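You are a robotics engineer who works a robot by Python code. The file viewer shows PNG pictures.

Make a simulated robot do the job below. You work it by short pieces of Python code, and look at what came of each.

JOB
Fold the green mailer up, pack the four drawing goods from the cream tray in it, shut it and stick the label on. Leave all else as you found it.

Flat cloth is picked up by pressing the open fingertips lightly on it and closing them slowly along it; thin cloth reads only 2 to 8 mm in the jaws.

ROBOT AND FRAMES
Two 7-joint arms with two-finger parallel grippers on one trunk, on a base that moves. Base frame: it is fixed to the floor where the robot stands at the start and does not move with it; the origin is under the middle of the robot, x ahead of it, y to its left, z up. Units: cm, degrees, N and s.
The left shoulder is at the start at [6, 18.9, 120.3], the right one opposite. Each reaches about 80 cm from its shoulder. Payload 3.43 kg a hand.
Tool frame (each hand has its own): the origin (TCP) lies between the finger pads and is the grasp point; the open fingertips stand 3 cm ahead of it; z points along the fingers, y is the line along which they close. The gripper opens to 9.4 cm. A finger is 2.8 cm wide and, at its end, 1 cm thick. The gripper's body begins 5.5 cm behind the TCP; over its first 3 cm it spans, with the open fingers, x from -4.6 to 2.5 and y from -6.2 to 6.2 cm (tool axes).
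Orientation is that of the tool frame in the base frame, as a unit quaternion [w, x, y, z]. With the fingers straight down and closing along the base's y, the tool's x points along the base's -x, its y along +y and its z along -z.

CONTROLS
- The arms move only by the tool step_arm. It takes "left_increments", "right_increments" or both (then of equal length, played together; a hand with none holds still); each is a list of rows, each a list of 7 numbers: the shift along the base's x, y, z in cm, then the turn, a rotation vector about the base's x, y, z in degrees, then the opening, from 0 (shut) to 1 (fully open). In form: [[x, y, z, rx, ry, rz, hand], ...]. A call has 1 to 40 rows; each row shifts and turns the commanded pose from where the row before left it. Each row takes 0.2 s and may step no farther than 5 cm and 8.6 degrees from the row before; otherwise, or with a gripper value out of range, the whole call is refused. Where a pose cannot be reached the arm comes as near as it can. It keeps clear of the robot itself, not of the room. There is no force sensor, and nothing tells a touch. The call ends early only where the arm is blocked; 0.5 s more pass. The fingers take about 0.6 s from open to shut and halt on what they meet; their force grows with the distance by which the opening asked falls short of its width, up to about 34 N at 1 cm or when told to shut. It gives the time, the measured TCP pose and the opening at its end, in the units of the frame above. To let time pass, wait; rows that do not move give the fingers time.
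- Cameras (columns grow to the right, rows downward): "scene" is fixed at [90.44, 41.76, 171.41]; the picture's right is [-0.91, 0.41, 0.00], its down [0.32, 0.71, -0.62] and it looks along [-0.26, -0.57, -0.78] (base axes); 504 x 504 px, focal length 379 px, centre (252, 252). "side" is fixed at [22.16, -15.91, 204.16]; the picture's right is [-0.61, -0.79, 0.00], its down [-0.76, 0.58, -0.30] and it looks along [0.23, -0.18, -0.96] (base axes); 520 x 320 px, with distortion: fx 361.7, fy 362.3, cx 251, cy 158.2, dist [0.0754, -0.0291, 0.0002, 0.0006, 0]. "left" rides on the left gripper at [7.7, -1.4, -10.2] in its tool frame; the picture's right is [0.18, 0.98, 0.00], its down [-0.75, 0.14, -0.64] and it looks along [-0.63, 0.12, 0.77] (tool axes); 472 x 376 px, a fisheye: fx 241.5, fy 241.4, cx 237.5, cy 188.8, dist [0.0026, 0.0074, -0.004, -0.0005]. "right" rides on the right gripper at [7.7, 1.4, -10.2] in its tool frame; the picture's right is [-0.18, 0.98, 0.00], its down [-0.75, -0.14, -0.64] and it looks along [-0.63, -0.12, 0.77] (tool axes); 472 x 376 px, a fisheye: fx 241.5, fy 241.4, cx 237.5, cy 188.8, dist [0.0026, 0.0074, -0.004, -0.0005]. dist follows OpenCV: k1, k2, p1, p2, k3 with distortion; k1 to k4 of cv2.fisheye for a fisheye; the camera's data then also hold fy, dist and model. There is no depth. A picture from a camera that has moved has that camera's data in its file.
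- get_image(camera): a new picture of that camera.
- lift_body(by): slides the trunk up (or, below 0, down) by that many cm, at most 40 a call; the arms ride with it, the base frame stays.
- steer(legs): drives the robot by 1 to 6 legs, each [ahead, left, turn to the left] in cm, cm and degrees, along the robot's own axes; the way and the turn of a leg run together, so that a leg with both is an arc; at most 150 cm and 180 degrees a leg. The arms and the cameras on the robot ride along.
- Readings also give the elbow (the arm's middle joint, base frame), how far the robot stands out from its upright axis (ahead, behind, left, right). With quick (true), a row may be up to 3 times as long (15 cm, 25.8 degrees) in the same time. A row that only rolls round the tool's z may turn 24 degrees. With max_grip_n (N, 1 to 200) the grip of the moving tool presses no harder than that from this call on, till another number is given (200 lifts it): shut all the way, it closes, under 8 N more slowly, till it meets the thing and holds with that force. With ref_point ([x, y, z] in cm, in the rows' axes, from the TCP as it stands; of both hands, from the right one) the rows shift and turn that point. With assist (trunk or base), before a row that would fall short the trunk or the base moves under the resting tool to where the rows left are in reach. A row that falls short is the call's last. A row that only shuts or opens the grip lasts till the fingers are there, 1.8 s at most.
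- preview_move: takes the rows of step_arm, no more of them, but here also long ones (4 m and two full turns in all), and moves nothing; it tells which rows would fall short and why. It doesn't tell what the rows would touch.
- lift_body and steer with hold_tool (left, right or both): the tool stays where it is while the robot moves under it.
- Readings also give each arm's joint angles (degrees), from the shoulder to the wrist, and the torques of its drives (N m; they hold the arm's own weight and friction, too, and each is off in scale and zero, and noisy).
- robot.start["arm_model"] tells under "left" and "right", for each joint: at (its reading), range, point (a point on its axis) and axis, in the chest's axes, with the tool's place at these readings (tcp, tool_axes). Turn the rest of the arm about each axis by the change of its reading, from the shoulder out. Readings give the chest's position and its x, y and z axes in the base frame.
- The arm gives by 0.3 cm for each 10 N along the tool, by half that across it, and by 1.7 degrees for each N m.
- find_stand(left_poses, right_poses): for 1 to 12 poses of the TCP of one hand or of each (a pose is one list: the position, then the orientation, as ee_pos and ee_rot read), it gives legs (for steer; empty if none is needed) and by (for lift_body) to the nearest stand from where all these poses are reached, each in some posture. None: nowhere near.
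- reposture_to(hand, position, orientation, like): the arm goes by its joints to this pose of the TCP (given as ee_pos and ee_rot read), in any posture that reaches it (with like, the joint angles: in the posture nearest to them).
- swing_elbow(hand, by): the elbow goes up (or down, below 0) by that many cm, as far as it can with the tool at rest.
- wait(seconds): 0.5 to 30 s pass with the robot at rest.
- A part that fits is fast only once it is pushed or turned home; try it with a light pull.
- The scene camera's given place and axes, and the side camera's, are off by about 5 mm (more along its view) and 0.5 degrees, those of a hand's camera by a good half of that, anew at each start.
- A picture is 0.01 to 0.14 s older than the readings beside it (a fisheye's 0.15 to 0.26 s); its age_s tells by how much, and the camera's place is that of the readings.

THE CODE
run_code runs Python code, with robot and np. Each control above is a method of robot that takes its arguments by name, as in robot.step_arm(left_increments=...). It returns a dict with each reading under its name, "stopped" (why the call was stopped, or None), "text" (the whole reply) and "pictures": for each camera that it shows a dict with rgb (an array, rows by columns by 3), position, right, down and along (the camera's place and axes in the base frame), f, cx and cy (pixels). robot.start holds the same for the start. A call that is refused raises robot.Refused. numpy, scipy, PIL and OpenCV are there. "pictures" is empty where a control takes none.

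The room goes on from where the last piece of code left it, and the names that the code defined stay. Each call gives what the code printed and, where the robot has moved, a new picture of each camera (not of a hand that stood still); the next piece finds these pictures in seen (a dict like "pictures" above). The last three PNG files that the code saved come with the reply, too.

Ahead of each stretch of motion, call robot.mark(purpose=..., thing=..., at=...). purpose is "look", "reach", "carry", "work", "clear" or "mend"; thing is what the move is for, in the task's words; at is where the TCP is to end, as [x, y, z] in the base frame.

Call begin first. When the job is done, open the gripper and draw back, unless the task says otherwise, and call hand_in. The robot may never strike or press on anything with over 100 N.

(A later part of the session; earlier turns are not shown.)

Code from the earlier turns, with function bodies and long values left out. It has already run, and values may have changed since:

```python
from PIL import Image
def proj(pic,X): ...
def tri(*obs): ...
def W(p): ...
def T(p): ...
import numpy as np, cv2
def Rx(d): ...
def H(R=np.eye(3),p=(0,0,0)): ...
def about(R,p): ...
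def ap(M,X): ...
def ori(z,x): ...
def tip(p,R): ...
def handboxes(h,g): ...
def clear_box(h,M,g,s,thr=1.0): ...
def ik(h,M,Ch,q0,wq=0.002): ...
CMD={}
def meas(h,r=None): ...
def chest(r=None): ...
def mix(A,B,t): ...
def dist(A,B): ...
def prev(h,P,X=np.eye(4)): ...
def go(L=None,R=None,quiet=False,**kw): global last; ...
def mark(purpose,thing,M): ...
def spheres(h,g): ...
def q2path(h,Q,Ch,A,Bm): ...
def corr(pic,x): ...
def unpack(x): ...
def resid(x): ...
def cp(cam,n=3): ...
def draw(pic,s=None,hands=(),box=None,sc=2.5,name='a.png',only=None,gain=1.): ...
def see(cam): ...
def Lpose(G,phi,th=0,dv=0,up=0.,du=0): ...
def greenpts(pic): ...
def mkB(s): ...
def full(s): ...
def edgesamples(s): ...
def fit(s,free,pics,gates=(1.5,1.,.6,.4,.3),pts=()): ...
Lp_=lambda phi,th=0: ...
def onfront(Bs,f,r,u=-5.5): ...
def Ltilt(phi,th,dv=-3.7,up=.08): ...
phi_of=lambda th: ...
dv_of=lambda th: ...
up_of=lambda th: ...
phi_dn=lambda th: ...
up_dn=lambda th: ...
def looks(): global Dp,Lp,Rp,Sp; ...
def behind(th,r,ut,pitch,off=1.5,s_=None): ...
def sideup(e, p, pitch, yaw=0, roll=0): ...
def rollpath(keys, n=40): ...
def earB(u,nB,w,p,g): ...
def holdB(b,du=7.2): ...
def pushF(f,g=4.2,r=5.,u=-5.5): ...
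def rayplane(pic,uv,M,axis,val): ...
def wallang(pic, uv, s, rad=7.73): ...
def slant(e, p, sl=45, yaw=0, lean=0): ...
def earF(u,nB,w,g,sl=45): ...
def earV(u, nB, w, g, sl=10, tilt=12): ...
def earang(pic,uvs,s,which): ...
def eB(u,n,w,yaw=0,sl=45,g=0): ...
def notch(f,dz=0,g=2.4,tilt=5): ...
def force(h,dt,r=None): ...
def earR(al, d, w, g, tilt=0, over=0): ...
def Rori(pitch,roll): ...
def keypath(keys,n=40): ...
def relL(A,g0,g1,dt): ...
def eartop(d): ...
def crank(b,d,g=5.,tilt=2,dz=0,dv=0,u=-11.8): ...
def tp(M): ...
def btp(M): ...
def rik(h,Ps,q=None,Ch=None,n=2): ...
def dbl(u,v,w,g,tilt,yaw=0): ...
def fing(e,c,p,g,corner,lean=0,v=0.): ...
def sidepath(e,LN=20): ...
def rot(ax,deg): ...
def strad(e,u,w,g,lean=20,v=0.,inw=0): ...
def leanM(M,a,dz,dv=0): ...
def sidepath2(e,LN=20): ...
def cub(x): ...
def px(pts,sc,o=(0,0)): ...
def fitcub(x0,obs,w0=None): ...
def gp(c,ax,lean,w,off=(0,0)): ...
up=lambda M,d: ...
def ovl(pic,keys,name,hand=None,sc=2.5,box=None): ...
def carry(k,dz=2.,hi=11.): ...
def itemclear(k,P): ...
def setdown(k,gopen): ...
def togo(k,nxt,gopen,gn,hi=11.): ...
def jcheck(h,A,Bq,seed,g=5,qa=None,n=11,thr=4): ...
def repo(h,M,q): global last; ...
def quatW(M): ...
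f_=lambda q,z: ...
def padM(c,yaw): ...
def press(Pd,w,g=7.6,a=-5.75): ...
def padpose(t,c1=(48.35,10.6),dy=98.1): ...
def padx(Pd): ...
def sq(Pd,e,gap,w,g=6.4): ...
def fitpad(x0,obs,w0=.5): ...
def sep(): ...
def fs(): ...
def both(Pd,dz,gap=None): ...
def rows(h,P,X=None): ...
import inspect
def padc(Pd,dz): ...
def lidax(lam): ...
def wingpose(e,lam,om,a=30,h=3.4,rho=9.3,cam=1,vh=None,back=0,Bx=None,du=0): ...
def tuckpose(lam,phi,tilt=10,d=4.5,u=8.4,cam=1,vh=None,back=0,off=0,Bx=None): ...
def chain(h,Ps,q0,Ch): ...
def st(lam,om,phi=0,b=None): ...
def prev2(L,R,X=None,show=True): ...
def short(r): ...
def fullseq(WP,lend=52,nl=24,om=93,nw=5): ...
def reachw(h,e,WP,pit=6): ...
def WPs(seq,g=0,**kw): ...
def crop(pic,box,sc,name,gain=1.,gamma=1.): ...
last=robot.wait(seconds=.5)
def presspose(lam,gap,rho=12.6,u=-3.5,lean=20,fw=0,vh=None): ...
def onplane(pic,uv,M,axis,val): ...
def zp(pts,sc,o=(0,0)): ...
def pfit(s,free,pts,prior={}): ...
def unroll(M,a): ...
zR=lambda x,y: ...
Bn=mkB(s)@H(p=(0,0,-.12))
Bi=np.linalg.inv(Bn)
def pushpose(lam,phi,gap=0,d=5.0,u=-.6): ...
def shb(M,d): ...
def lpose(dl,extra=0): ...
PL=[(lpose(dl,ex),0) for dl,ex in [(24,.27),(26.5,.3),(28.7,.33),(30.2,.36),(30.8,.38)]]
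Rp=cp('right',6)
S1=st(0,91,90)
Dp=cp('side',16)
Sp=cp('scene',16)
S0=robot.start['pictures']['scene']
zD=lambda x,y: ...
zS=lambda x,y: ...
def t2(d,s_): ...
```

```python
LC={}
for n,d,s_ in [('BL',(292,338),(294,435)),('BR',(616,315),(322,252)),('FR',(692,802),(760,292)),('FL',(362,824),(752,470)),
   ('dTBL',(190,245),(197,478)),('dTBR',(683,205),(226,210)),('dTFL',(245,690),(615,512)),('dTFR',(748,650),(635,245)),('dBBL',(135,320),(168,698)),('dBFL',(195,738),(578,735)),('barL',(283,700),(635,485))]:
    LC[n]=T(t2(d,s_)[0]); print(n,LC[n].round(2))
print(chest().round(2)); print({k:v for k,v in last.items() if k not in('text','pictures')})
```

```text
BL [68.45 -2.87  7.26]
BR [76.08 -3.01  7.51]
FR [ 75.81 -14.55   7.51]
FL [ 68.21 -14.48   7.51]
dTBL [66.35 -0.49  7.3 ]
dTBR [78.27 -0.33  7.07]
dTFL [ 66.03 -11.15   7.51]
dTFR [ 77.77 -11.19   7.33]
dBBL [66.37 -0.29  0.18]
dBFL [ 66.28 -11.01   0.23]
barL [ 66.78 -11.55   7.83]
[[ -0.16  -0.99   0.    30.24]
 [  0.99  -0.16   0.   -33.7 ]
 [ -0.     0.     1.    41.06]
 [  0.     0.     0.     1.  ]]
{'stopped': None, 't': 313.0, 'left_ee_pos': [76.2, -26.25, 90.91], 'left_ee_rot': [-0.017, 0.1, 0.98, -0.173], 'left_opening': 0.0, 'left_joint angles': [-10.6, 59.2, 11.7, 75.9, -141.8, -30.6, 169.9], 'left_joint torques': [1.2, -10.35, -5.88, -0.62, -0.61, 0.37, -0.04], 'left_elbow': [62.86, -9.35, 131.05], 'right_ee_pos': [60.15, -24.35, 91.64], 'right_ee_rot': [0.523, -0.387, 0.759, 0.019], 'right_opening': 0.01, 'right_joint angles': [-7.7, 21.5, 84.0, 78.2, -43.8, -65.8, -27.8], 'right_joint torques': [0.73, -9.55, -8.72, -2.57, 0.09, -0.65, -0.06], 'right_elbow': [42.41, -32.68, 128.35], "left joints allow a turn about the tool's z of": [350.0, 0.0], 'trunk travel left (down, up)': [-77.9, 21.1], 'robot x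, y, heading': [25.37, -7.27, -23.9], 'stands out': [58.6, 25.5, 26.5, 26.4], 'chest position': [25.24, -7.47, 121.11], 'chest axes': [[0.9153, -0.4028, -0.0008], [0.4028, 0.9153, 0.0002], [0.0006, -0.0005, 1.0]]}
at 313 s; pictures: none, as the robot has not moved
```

```python
def hor(p,az,pitch=0):
    a=np.radians(az); z=np.array([-np.sin(a),np.cos(a),0]); x=np.array([-np.cos(a),-np.sin(a),0]); R_=ori(z,x)
    return tip(np.array(p,float),Rx(-pitch)[:3,:3]@R_)
for AZ in (15,22,30):
    Mp=hor((72.0,-12.9,7.5),AZ); Ml=Bn@hor((0,-4.1,9.5),AZ,8)
    qp,e1=ik('right',Mp,chest(),np.array([115,70,30,65,-130,-100,100.])); ql,e2=ik('right',Ml,chest(),np.array([0,40,60,80,-30,-85,70.]))
    qq,e3=ik('right',Mp@H(p=(0,0,-4)),chest(),qp)
    print(AZ,qp.round(),round(e1,2),qq.round(),round(e3,2),ql.round(),round(e2,2),sorted(clear_box('right',Ml,.1,st(0,91,90),2.5),key=lambda c:c[2])[:4])
print(Mp[:3,:3].round(2),last['right_joint angles'])
```

```text
15 [ 118.   78.   37.   65. -124.  -90.   90.] 0.0 [ 124.   80.   34.   62. -130.  -93.   93.] 0.0 [-21.  54.  66.  75.  -7. -96.  90.] 0.0 [('f-', 'lid', 0.5), ('F-', 'lid', 0.5), ('F-', 'tuck', 0.6), ('F-', 'front', 0.7)]
22 [ 115.   80.   34.   62. -128.  -93.   93.] 0.0 [ 120.   83.   30.   58. -133.  -96.   97.] 0.0 [-14.  55.  64.  75. -21. -95.  88.] 0.0 [('f-', 'lid', 0.5), ('F-', 'lid', 0.5), ('F-', 'tuck', 0.6), ('F-', 'front', 0.7)]
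30 [ 112.   83.   30.   58. -133.  -96.   97.] 0.0 [ 116.   87.   26.   53. -136. -101.  100.] 0.0 [ -7.  56.  61.  74. -36. -92.  88.] 0.0 [('F-', 'lid', 0.4), ('f-', 'lid', 0.5), ('F-', 'tuck', 0.6), ('F-', 'front', 0.7)]
[[-0.87  0.   -0.5 ]
 [-0.5   0.    0.87]
 [ 0.    1.    0.  ]] [-7.7, 21.5, 84.0, 78.2, -43.8, -65.8, -27.8]
at 313 s; pictures: none, as the robot has not moved
```

```python
AZ=22
OBS={'disp':((66,78.3),(-11.9,-.3),(0,7.8)),'label':((68.2,76),(-14.6,-2.8),(7.3,7.7)),'bin':((66,95),(2.5,28),(0,9)),'tray':((36,61),(2,34),(0,1.4)),'table':((-23,118),(-12.8,49),(-4,0))}
def clear_obs(h,M,g,thr=3):
    out={}
    for k,b in handboxes(h,g).items():
        P_=ap(M,np.stack(np.meshgrid(*[np.linspace(lo,hi,max(2,int((hi-lo)/.5)+1)) for lo,hi in b]),-1).reshape(-1,3))
        for n,o in OBS.items():
            o=np.array(o); d=np.linalg.norm(np.maximum(np.maximum(o[:,0]-P_,P_-o[:,1]),0),axis=1).min()
            if d<thr and d<out.get(n,(0,99))[1]: out[n]=(k,round(d,1))
    return out
Mp=hor((72.0,-12.9,7.5),AZ); Mq=Mp@H(p=(0,0,-3.6))
A_=CMD['right']; qa=ik('right',A_,chest(),np.array(last['right_joint angles']))[0]; qb=ik('right',Mq,chest(),np.array([120,83,30,58,-133,-96,97.]))[0]
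N=30; ts=np.linspace(0,1,N+1); te=.4*(3*ts**2-2*ts**3)+.6*ts
Qj=[qa+(qb-qa)*t for t in te]
Pm=q2path('right',Qj,chest(),A_,Mq)
lift=np.interp(ts,[0,.1,.3,.6,.8,.9,.96,1],[0,1.5,5,9,9.5,7,2.5,0])
Pm=[up(M,z_) for M,z_ in zip(Pm,lift)]
for t,M in zip(ts,Pm): print(round(t,2),tp(M),M[:3,2].round(1),clear_obs('right',M,3),sorted(clear_box('right',M,3,st(0,91,90),2.5),key=lambda c:c[2])[:1])
print([(round(dist(a,b)[0],1),round(dist(a,b)[1],1)) for a,b in zip(Pm[:-1],Pm[1:])])
```

```text
0.0 [23.32  6.14 10.16] [-0.8  0.4 -0.5] {} [('f-', 'front', 1.9)]
0.03 [24.25  7.2  10.83] [-0.8  0.4 -0.4] {} [('f-', 'front', 2.4)]
0.07 [25.36  8.34 11.5 ] [-0.8  0.5 -0.4] {} []
0.1 [26.67  9.52 12.18] [-0.8  0.5 -0.4] {} []
0.13 [28.19 10.71 12.95] [-0.8  0.5 -0.4] {} []
0.17 [29.93 11.86 13.71] [-0.8  0.5 -0.4] {} []
0.2 [31.88 12.95 14.46] [-0.8  0.5 -0.3] {} []
0.23 [34.03 13.92 15.19] [-0.8  0.6 -0.3] {} []
0.27 [36.37 14.74 15.91] [-0.7  0.6 -0.3] {} []
0.3 [38.89 15.37 16.6 ] [-0.7  0.6 -0.3] {} []
0.33 [41.56 15.77 17.12] [-0.7  0.6 -0.3] {} []
0.37 [44.33 15.93 17.61] [-0.7  0.7 -0.2] {} []
0.4 [47.18 15.8  18.07] [-0.7  0.7 -0.2] {} []
0.43 [50.06 15.39 18.49] [-0.7  0.7 -0.2] {} []
0.47 [52.92 14.67 18.86] [-0.7  0.7 -0.2] {} []
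0.5 [55.72 13.67 19.21] [-0.6  0.7 -0.2] {} []
0.53 [58.41 12.37 19.51] [-0.6  0.8 -0.1] {} []
0.57 [60.95 10.82 19.77] [-0.6  0.8 -0.1] {} []
0.6 [63.3   9.03 20.  ] [-0.6  0.8 -0.1] {} []
0.63 [65.43  7.04 19.84] [-0.6  0.8 -0.1] {} []
0.67 [67.31  4.88 19.66] [-0.5  0.8 -0.1] {} []
0.7 [68.94  2.61 19.45] [-0.5  0.8 -0.1] {} []
0.73 [70.31  0.27 19.23] [-0.5  0.9 -0.1] {} []
0.77 [71.41 -2.1  18.99] [-0.5  0.9 -0. ] {} []
0.8 [72.26 -4.45 18.75] [-0.5  0.9 -0. ] {} []
0.83 [72.87 -6.75 17.59] [-0.4  0.9 -0. ] {} []
0.87 [73.27 -8.95 16.44] [-0.4  0.9 -0. ] {} []
0.9 [ 73.49 -11.02  15.3 ] [-0.4  0.9 -0. ] {} []
0.93 [ 73.55 -12.94  12.51] [-0.4  0.9 -0. ] {'disp': ('f-', np.float64(2.4)), 'label': ('F-', np.float64(2.1))} []
0.97 [ 73.49 -14.69   9.83] [-0.4  0.9 -0. ] {'disp': ('f-', np.float64(2.2)), 'label': ('f-', np.float64(0.0))} []
1.0 [ 73.35 -16.24   7.5 ] [-0.4  0.9 -0. ] {'label': ('f+', np.float64(1.7))} []
[(np.float64(1.5), np.float64(3.2)), (np.float64(1.7), np.float64(3.5)), (np.float64(1.8), np.float64(3.8)), (np.float64(2.0), np.float64(4.1)), (np.float64(2.2), np.float64(4.3)), (np.float64(2.3), np.float64(4.5)), (np.float64(2.4), np.float64(4.7)), (np.float64(2.5), np.float64(4.8)), (np.float64(2.6), np.float64(4.9)), (np.float64(2.7), np.float64(5.0)), (np.float64(2.8), np.float64(5.1)), (np.float64(2.8), np.float64(5.1)), (np.float64(2.9), np.float64(5.1)), (np.float64(2.9), np.float64(5.1)), (np.float64(3.0), np.float64(5.1)), (np.float64(3.0), np.float64(5.1)), (np.float64(3.0), np.float64(5.0)), (np.float64(2.9), np.float64(5.0)), (np.float64(2.9), np.float64(4.9)), (np.float64(2.9), np.float64(4.8)), (np.float64(2.8), np.float64(4.7)), (np.float64(2.7), np.float64(4.5)), (np.float64(2.6), np.float64(4.4)), (np.float64(2.5), np.float64(4.2)),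 (np.float64(2.7), np.float64(4.0)), (np.float64(2.5), np.float64(3.8)), (np.float64(2.4), np.float64(3.6)), (np.float64(3.4), np.float64(3.4)), (np.float64(3.2), np.float64(3.1)), (np.float64(2.8), np.float64(2.8))]
at 313 s; pictures: none, as the robot has not moved
```

```python
N=25; ts=np.linspace(0,1,N+1); te=.45*(3*ts**2-2*ts**3)+.55*ts
Qj=[qa+(qb-qa)*t for t in te]
Pm=q2path('right',Qj,chest(),A_,Mq)
lift=np.interp(ts,[0,.1,.3,.6,.76,.84,.88,.92,.96,1],[0,1.5,4.5,7.5,8,7,5.5,3.3,1.2,0]); dv=np.interp(ts,[0,.1,.5,.76,.84,.88,.92,.96,1],[0,-1,-1.5,-3,-4,-3.9,-3,-1.5,0])
PR=[(H(p=(0,y_,z_))@M,min(.32,t*.8)) for M,z_,y_,t in zip(Pm,lift,dv,ts)][1:]
print([(tp(M).round(1).tolist(),clear_obs('right',M,3)) for M,g in PR[-8:]])
print(max(dist(a[0],b[0])[0] for a,b in zip(PR[:-1],PR[1:])),max(dist(a[0],b[0])[1] for a,b in zip(PR[:-1],PR[1:])))
ML0=CMD['left'].copy()
Lh=Bn@about(Rx(8),(0,6,14))@H(p=(0,1.7,6))@Bi@ML0
PL=[(ML0,0)]*11+[(up(ML0,.15),0),(up(ML0,.5),0)]+[(mix(up(ML0,1),Lh,e),0) for e in (0.05,.2,.45,.7,.9,1)]; PL+=[PL[-1]]*(len(PR)-len(PL))
r=prev2(PL,PR); print(btp(Lh),Lh[:3,2].round(2))
```

```text
[([70.0, -1.8, 17.8], {}), ([71.4, -5.0, 17.6], {}), ([72.4, -8.3, 16.7], {}), ([73.0, -11.5, 15.8], {}), ([73.4, -14.0, 13.9], {}), ([73.6, -15.4, 11.4], {'label': ('f-', np.float64(1.4))}), ([73.5, -16.0, 9.0], {'label': ('f-', np.float64(0.8))}), ([73.4, -16.2, 7.5], {'label': ('f+', np.float64(1.7))})]
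3.7501425731118734 6.289935248679967
every row is in reach
[-0.31  5.95 14.04] [ 0.27  0.24 -0.93]
at 313 s; pictures: scene, side
```

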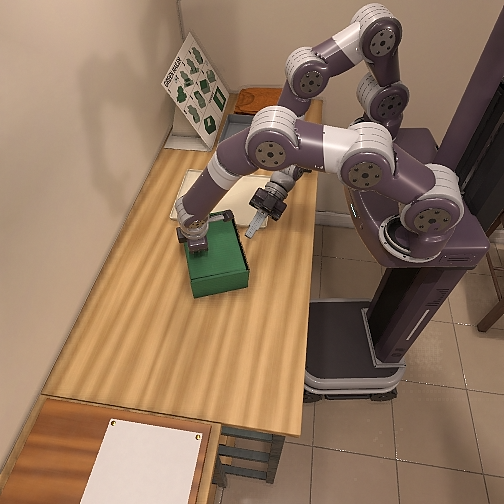

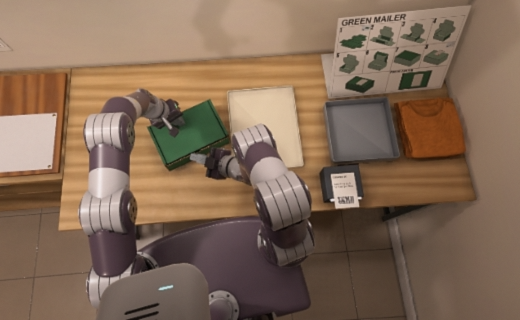

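```python
for i,d_ in ((-4,-.4),(-3,-.8),(-2,-.8),(-1,-.2)): PR[i]=(H(p=(0,d_,0))@PR[i][0],PR[i][1])
r=prev2(PL,PR); assert 'every row' in r['text']
mark('reach','label',Mp)
go(L=PL,R=PR); Rp=cp('right',8); Lp=cp('left',8); Sp=cp('scene',8); Dp=cp('side',8)
def poly(pic,polys,name,sc=2.5,box=None,gain=1.,hands=()):
    draw(pic,None,hands=hands,sc=sc,name=name,box=box,gain=gain); im=np.array(Image.open(name)); b=np.array((box or (0,0))[:2])
    for C in polys:
        C=np.array(C)
        for i in range(len(C)):
            uv=(proj(pic,W(np.linspace(C[i],C[(i+1)%len(C)],10)))+.5-b)*sc-.5; cv2.polylines(im,[(uv*16).astype(np.int32)],False,(255,0,0),1,cv2.LINE_AA,4)
    Image.fromarray(im).save(name)
LAB=np.array([[68.4,-2.9,7.45],[76.05,-3,7.45],[75.85,-14.55,7.45],[68.2,-14.5,7.45]])
poly(Rp,[LAB],'a.png',sc=4,box=(90,20,390,250))
draw(Lp,st(0,91,90),sc=2.5,name='b.png',gain=1.2,only=['lid','front','rL','rR'])
draw(Sp,st(0,91,90),sc=8,box=(170,195,265,305),name='c.png',gain=1.5,only=['lid','front','rL','back','oL'])
```

```text
every row is in reach
left tip [18.85 21.12 13.49] err [-0.1  -0.44 -0.55] 0.4deg open 0.0 q [-11, 50, 13, 82, -141, -25, 168]
right tip [ 73.17 -16.81   7.78] err [-0.18 -0.37  0.29] 0.2deg open 2.99 q [121, 79, 36, 54, -133, -97, 97]
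t 319.1 chest [ 30.3 -33.8  40.9] stopped None
at 319 s; pictures: scene, right, left, side, a.png, b.png, c.png
```

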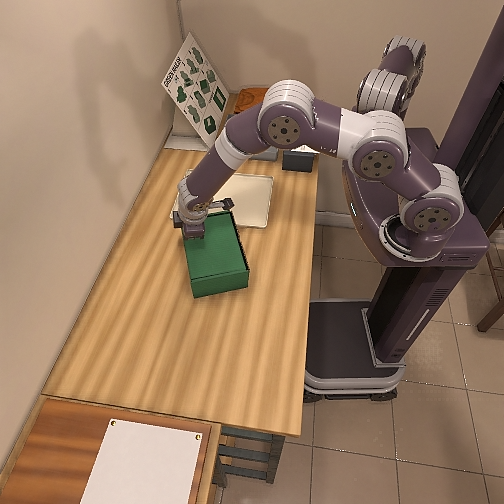

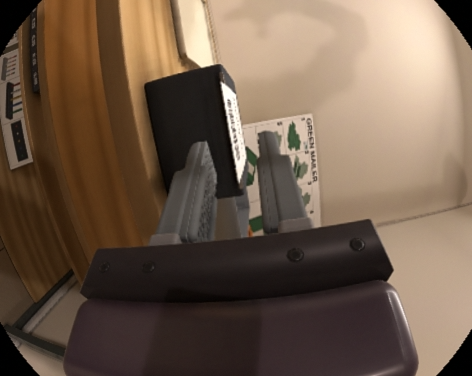

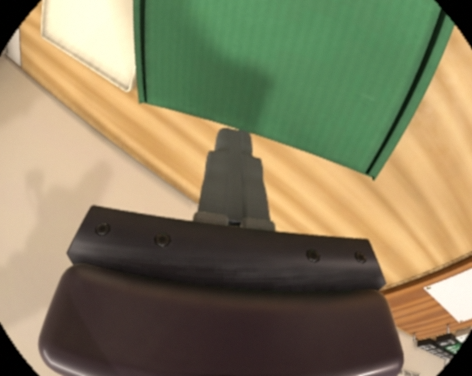

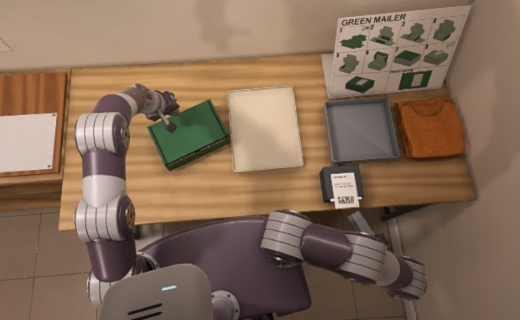

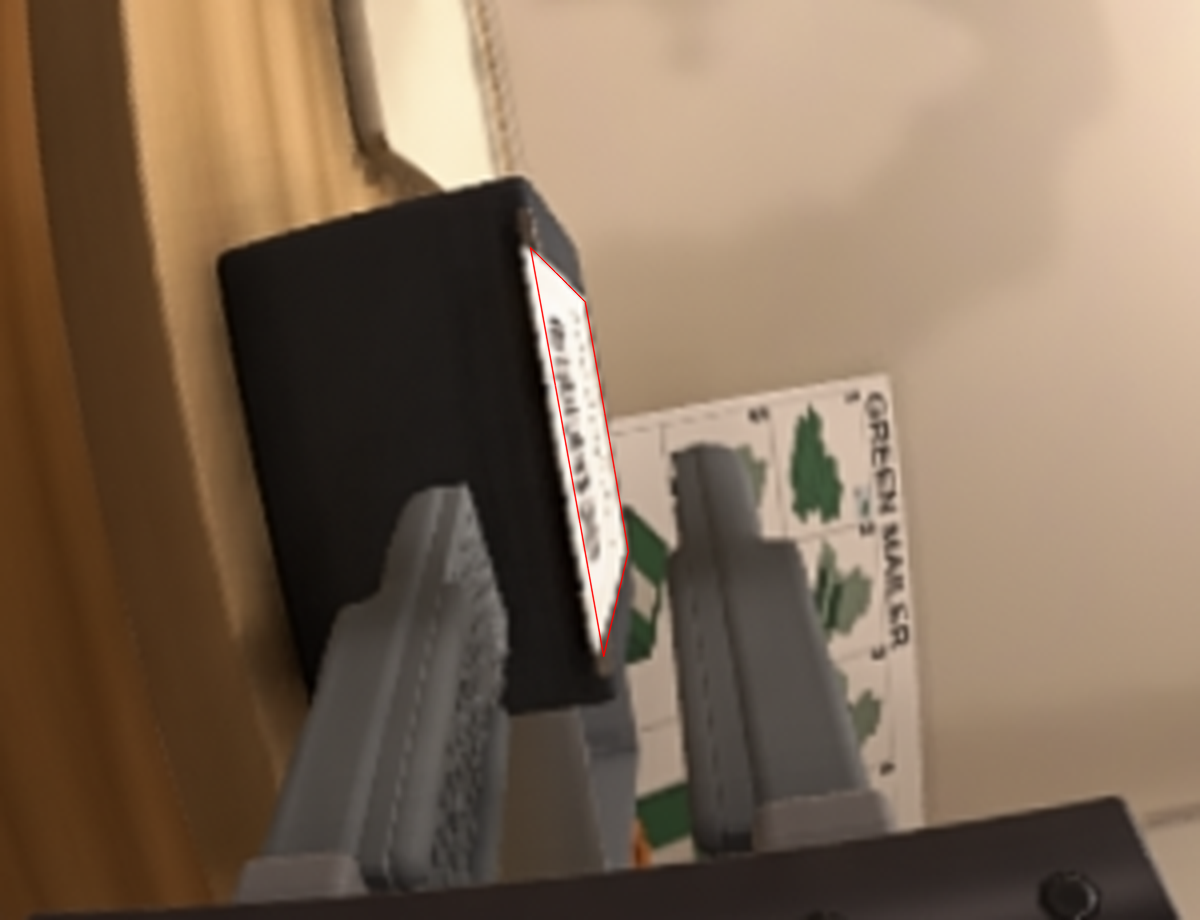

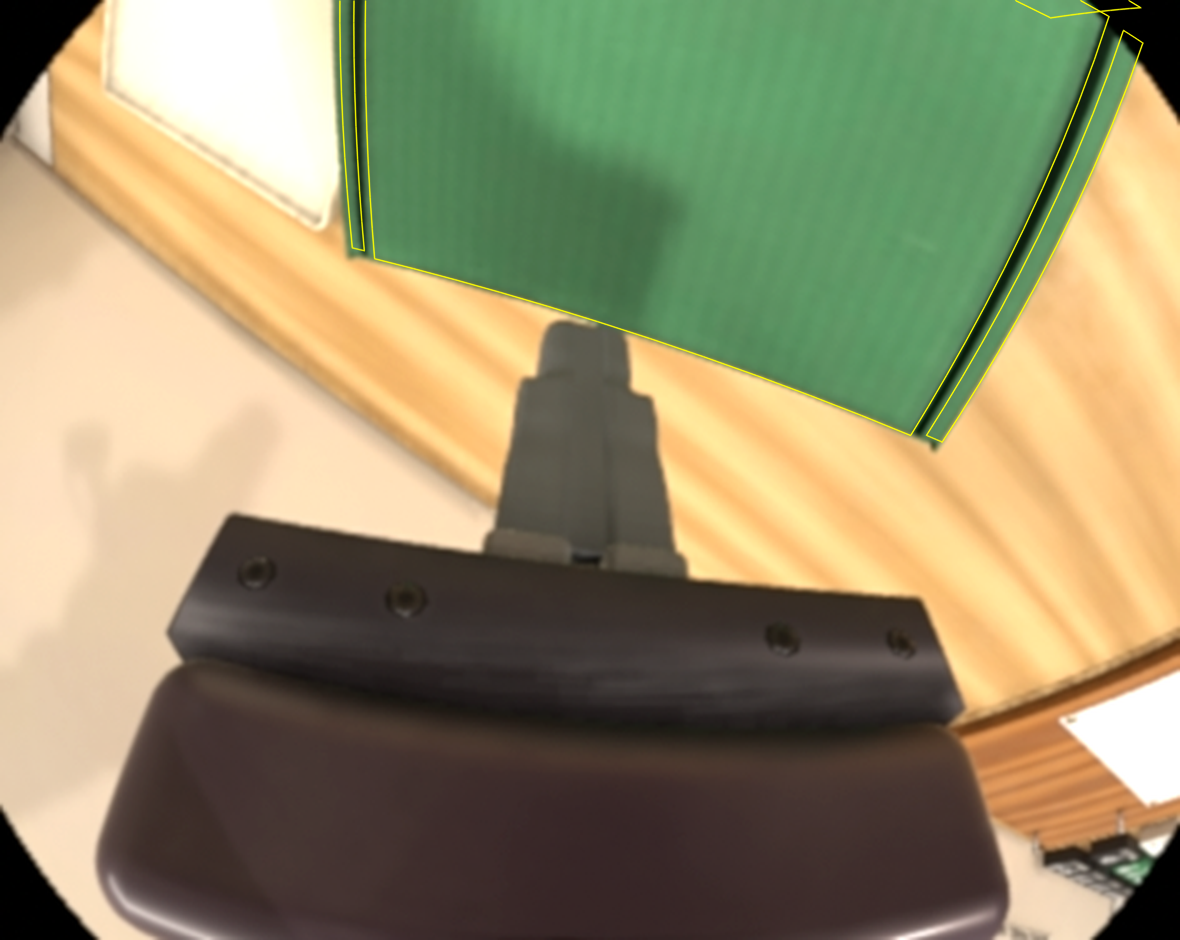

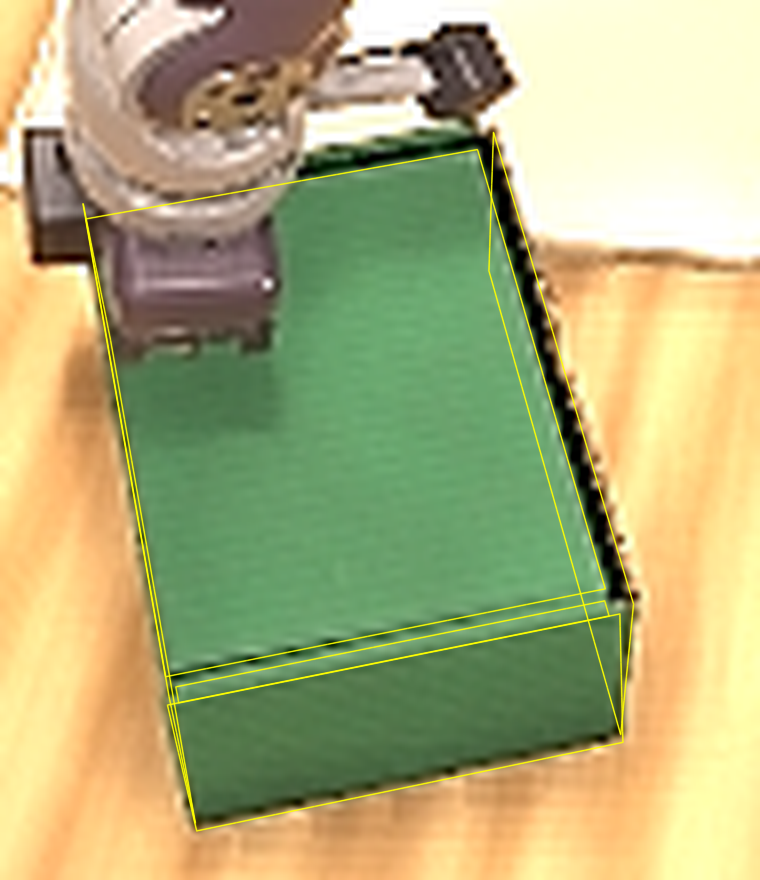

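```python
Mp=hor((72.2,-12.7,7.14),AZ)
PR=[(mix(CMD['right'],Mp,e),g) for e,g in ((.15,.3),(.45,.24),(.8,.18),(1,.18))]
go(R=PR); Rp=cp('right',8); Dp=cp('side',8)
poly(Rp,[LAB],'a.png',sc=5,box=(130,30,330,250))
crop(Dp,(310,160,400,240),11,'b.png')
```

```text
right tip [ 72.11 -12.85   7.26] err [-0.09 -0.15  0.12] 0.3deg open 1.89 q [116, 78, 39, 57, -128, -94, 95]
t 320.3 chest [ 30.3 -33.8  40.9] stopped None
at 320 s; pictures: scene, right, side, a.png, b.png
```

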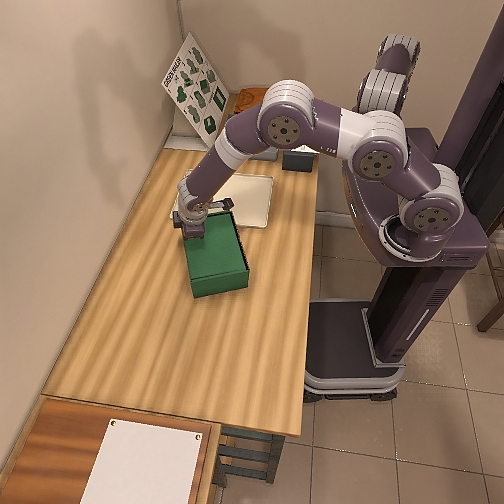

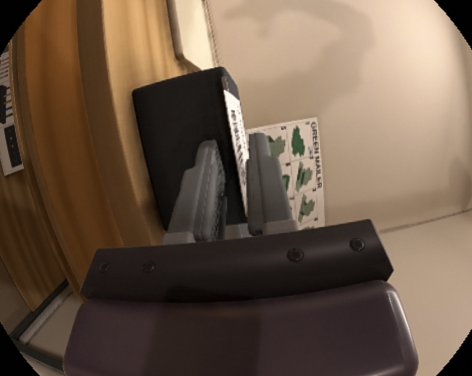

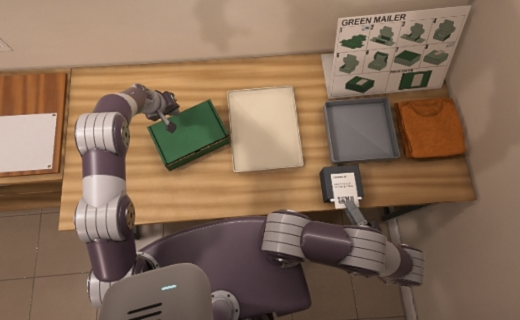

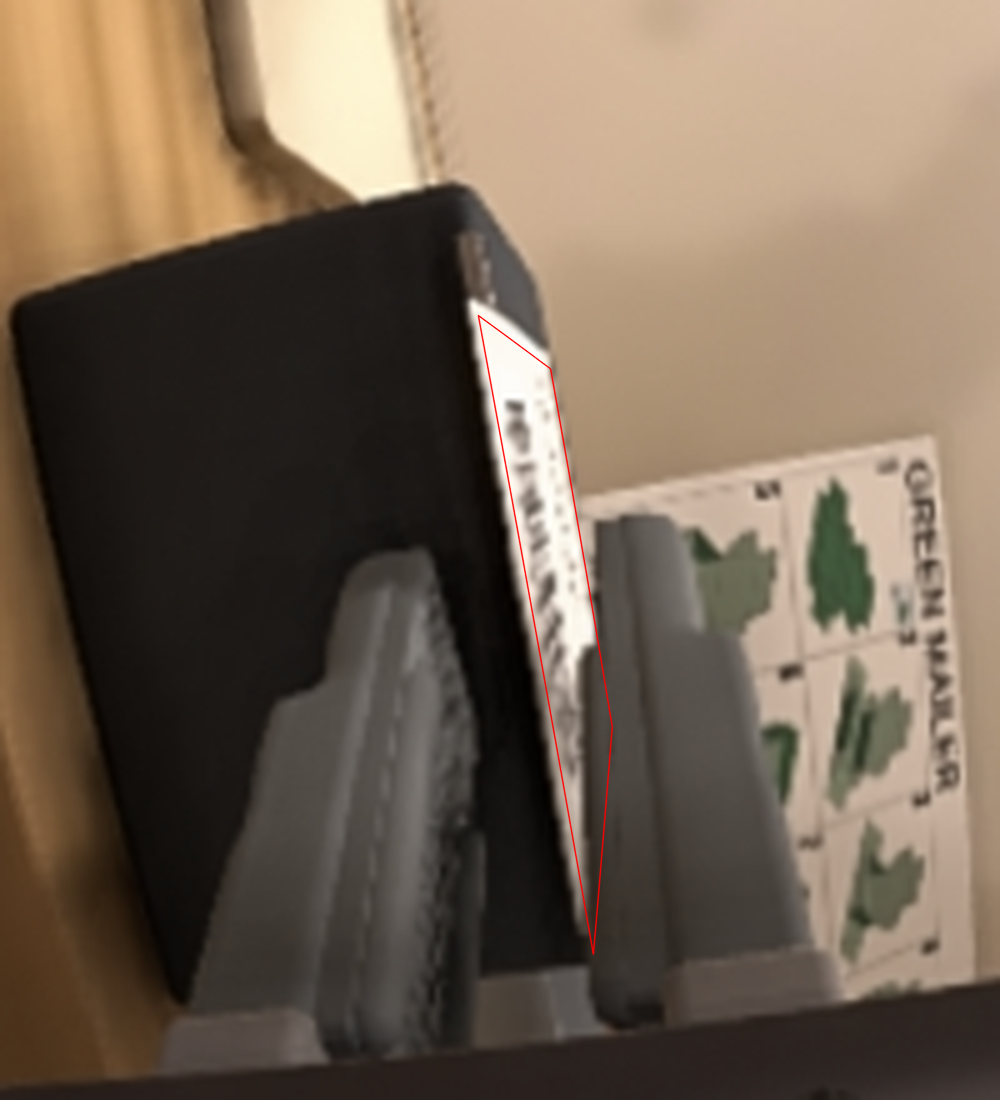

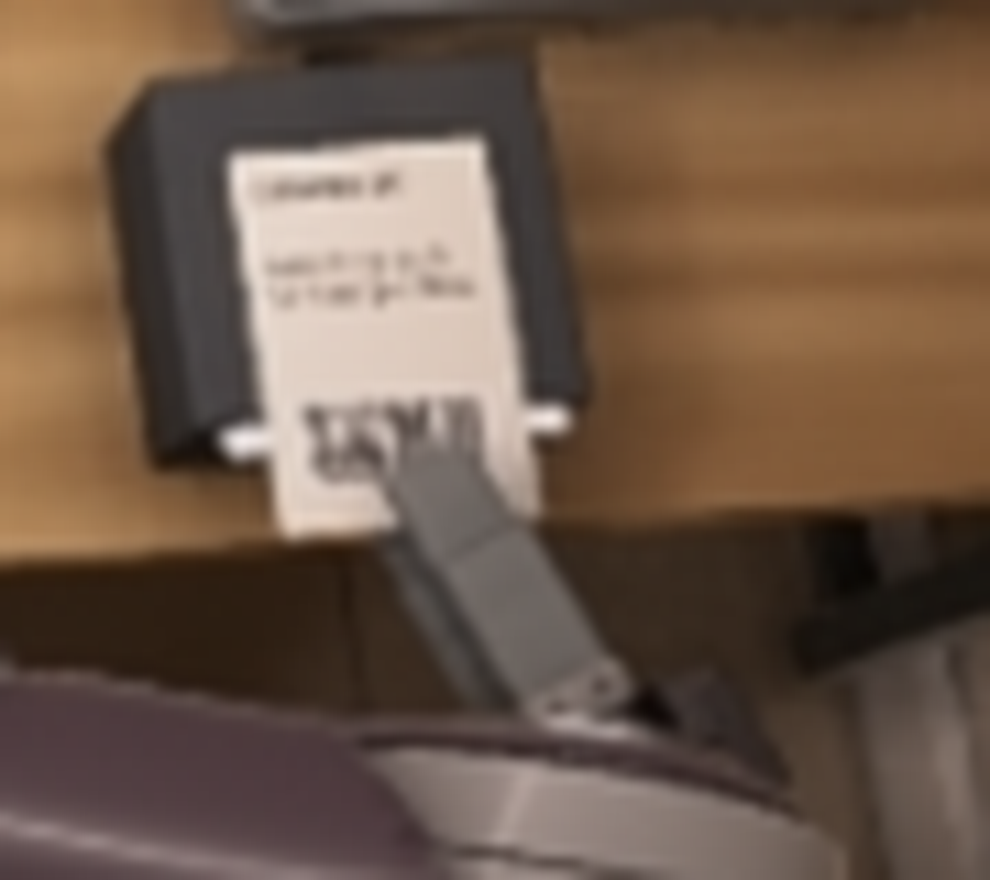

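```python
Mp=up(CMD['right'],.08)
mark('carry','label',Bn@hor((0,-4.1,9.5),AZ,8))
go(R=[(Mp,.1),(Mp,0)],max_grip_n=25); MG=meas('right'); tqR=np.array(last['right_joint torques'])
def peel(h,dv,a): return H(p=(0,dv,h))@about(Rx(-a),(72.1,-12.85,7.35))@Mp
PR=[(peel(*x),0) for x in ((.2,0,1.5),(.7,.05,5),(1.4,.17,9),(2.1,.35,13),(2.6,.5,15))]
go(R=PR); Rp=cp('right',8); Dp=cp('side',8); fs()
poly(Rp,[LAB],'a.png',sc=5,box=(110,20,330,250))
crop(Dp,(310,160,400,240),11,'b.png')
```

```text
right tip [ 72.2  -12.9    7.48] err [-0.   -0.2   0.26] 0.1deg open 0.04 q [116, 78, 39, 57, -128, -94, 94]
t 321.3 chest [ 30.3 -33.8  40.9] stopped None
right tip [ 71.94 -12.42   9.75] err [-0.27 -0.19 -0.02] 0.4deg open 0.05 q [114, 58, 45, 72, -128, -79, 99]
t 322.7 chest [ 30.3 -33.8  40.9] stopped None
sep 62.81 F [-1.  -0.2  8.4] [2.4 0.2 6.5]
at 323 s; pictures: scene, right, side, a.png, b.png
```

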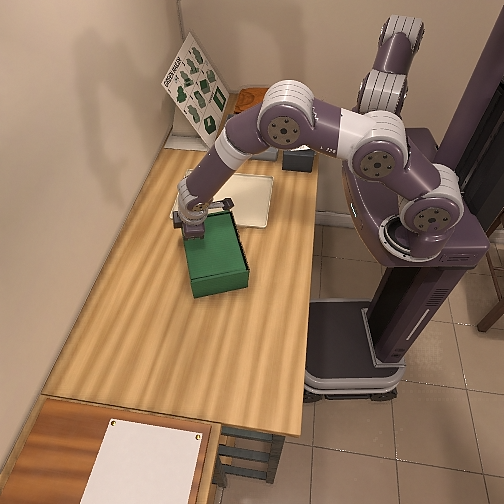

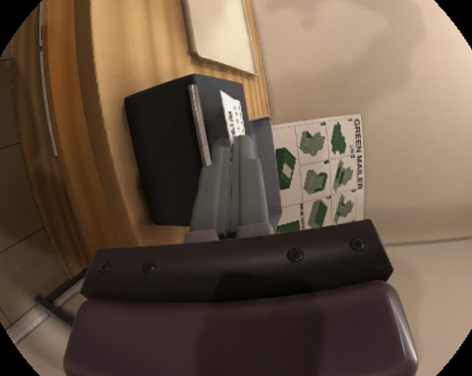

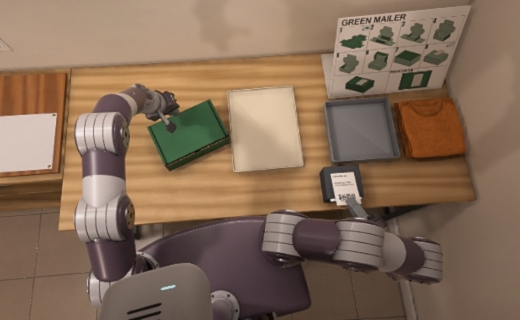

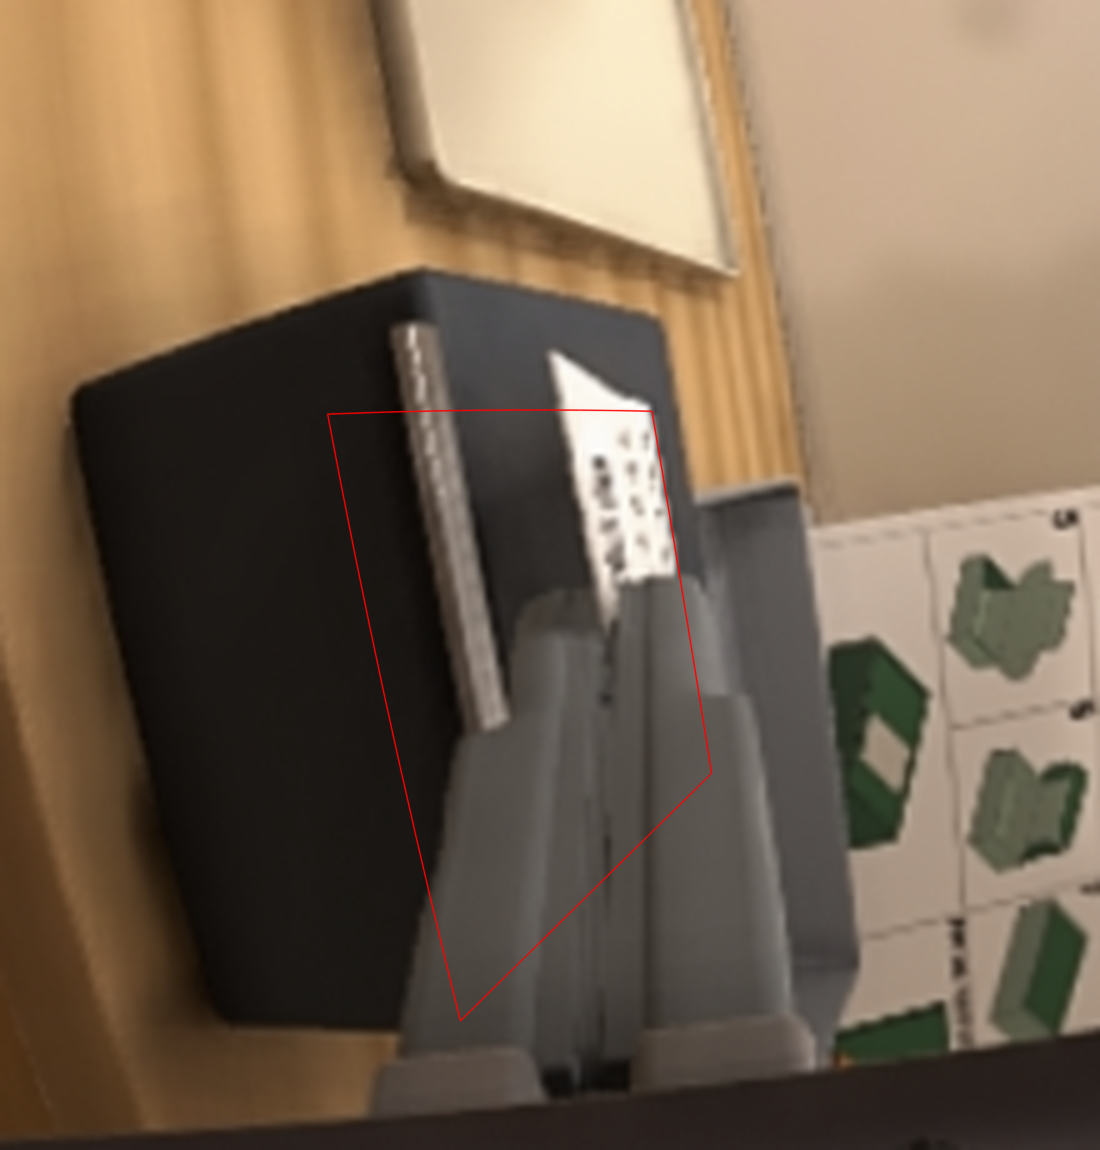

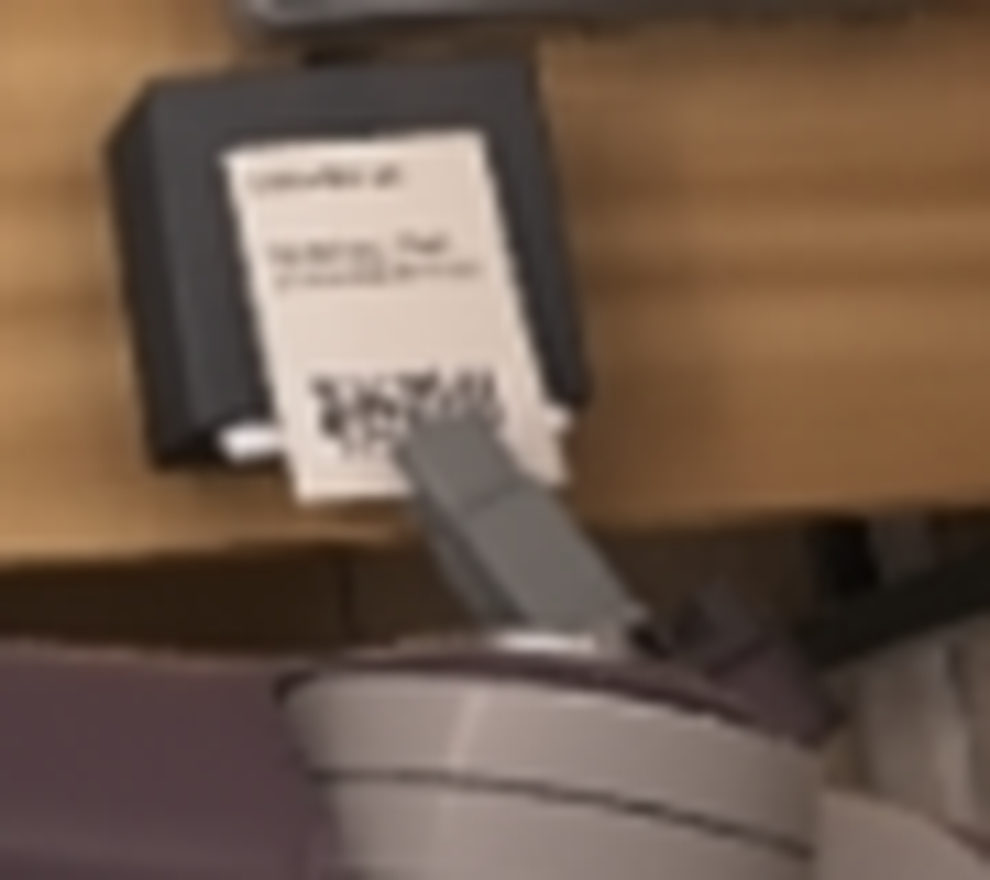

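```python
PR=[(peel(*x),0) for x in ((3.1,.6,16),(4.3,.9,16),(6,1.6,15),(7.6,2.8,13),(8.6,4.2,11),(9,5.2,10))]
r=prev('right',PR); assert 'every row' in r['text']
go(R=PR); Rp=cp('right',8); Dp=cp('side',8); Sp=cp('scene',8)
LT=ap(np.linalg.inv(MG),LAB+[0,0,.03])
poly(Rp,[ap(meas('right'),LT)],'a.png',sc=5,box=(110,20,330,250))
poly(Dp,[ap(meas('right'),LT)],'b.png',sc=11,box=(310,140,400,230))
poly(Sp,[ap(meas('right'),LT)],'c.png',sc=11,box=(265,105,355,185))
```

```text
right 6 every row is in reach
right tip [72.25 -7.62 16.36] err [ 0.05 -0.09  0.19] 0.5deg open 0.05 q [106, 48, 46, 81, -120, -83, 98]
t 324.3 chest [ 30.3 -33.8  40.9] stopped None
at 324 s; pictures: scene, right, side, a.png, b.png, c.png
```

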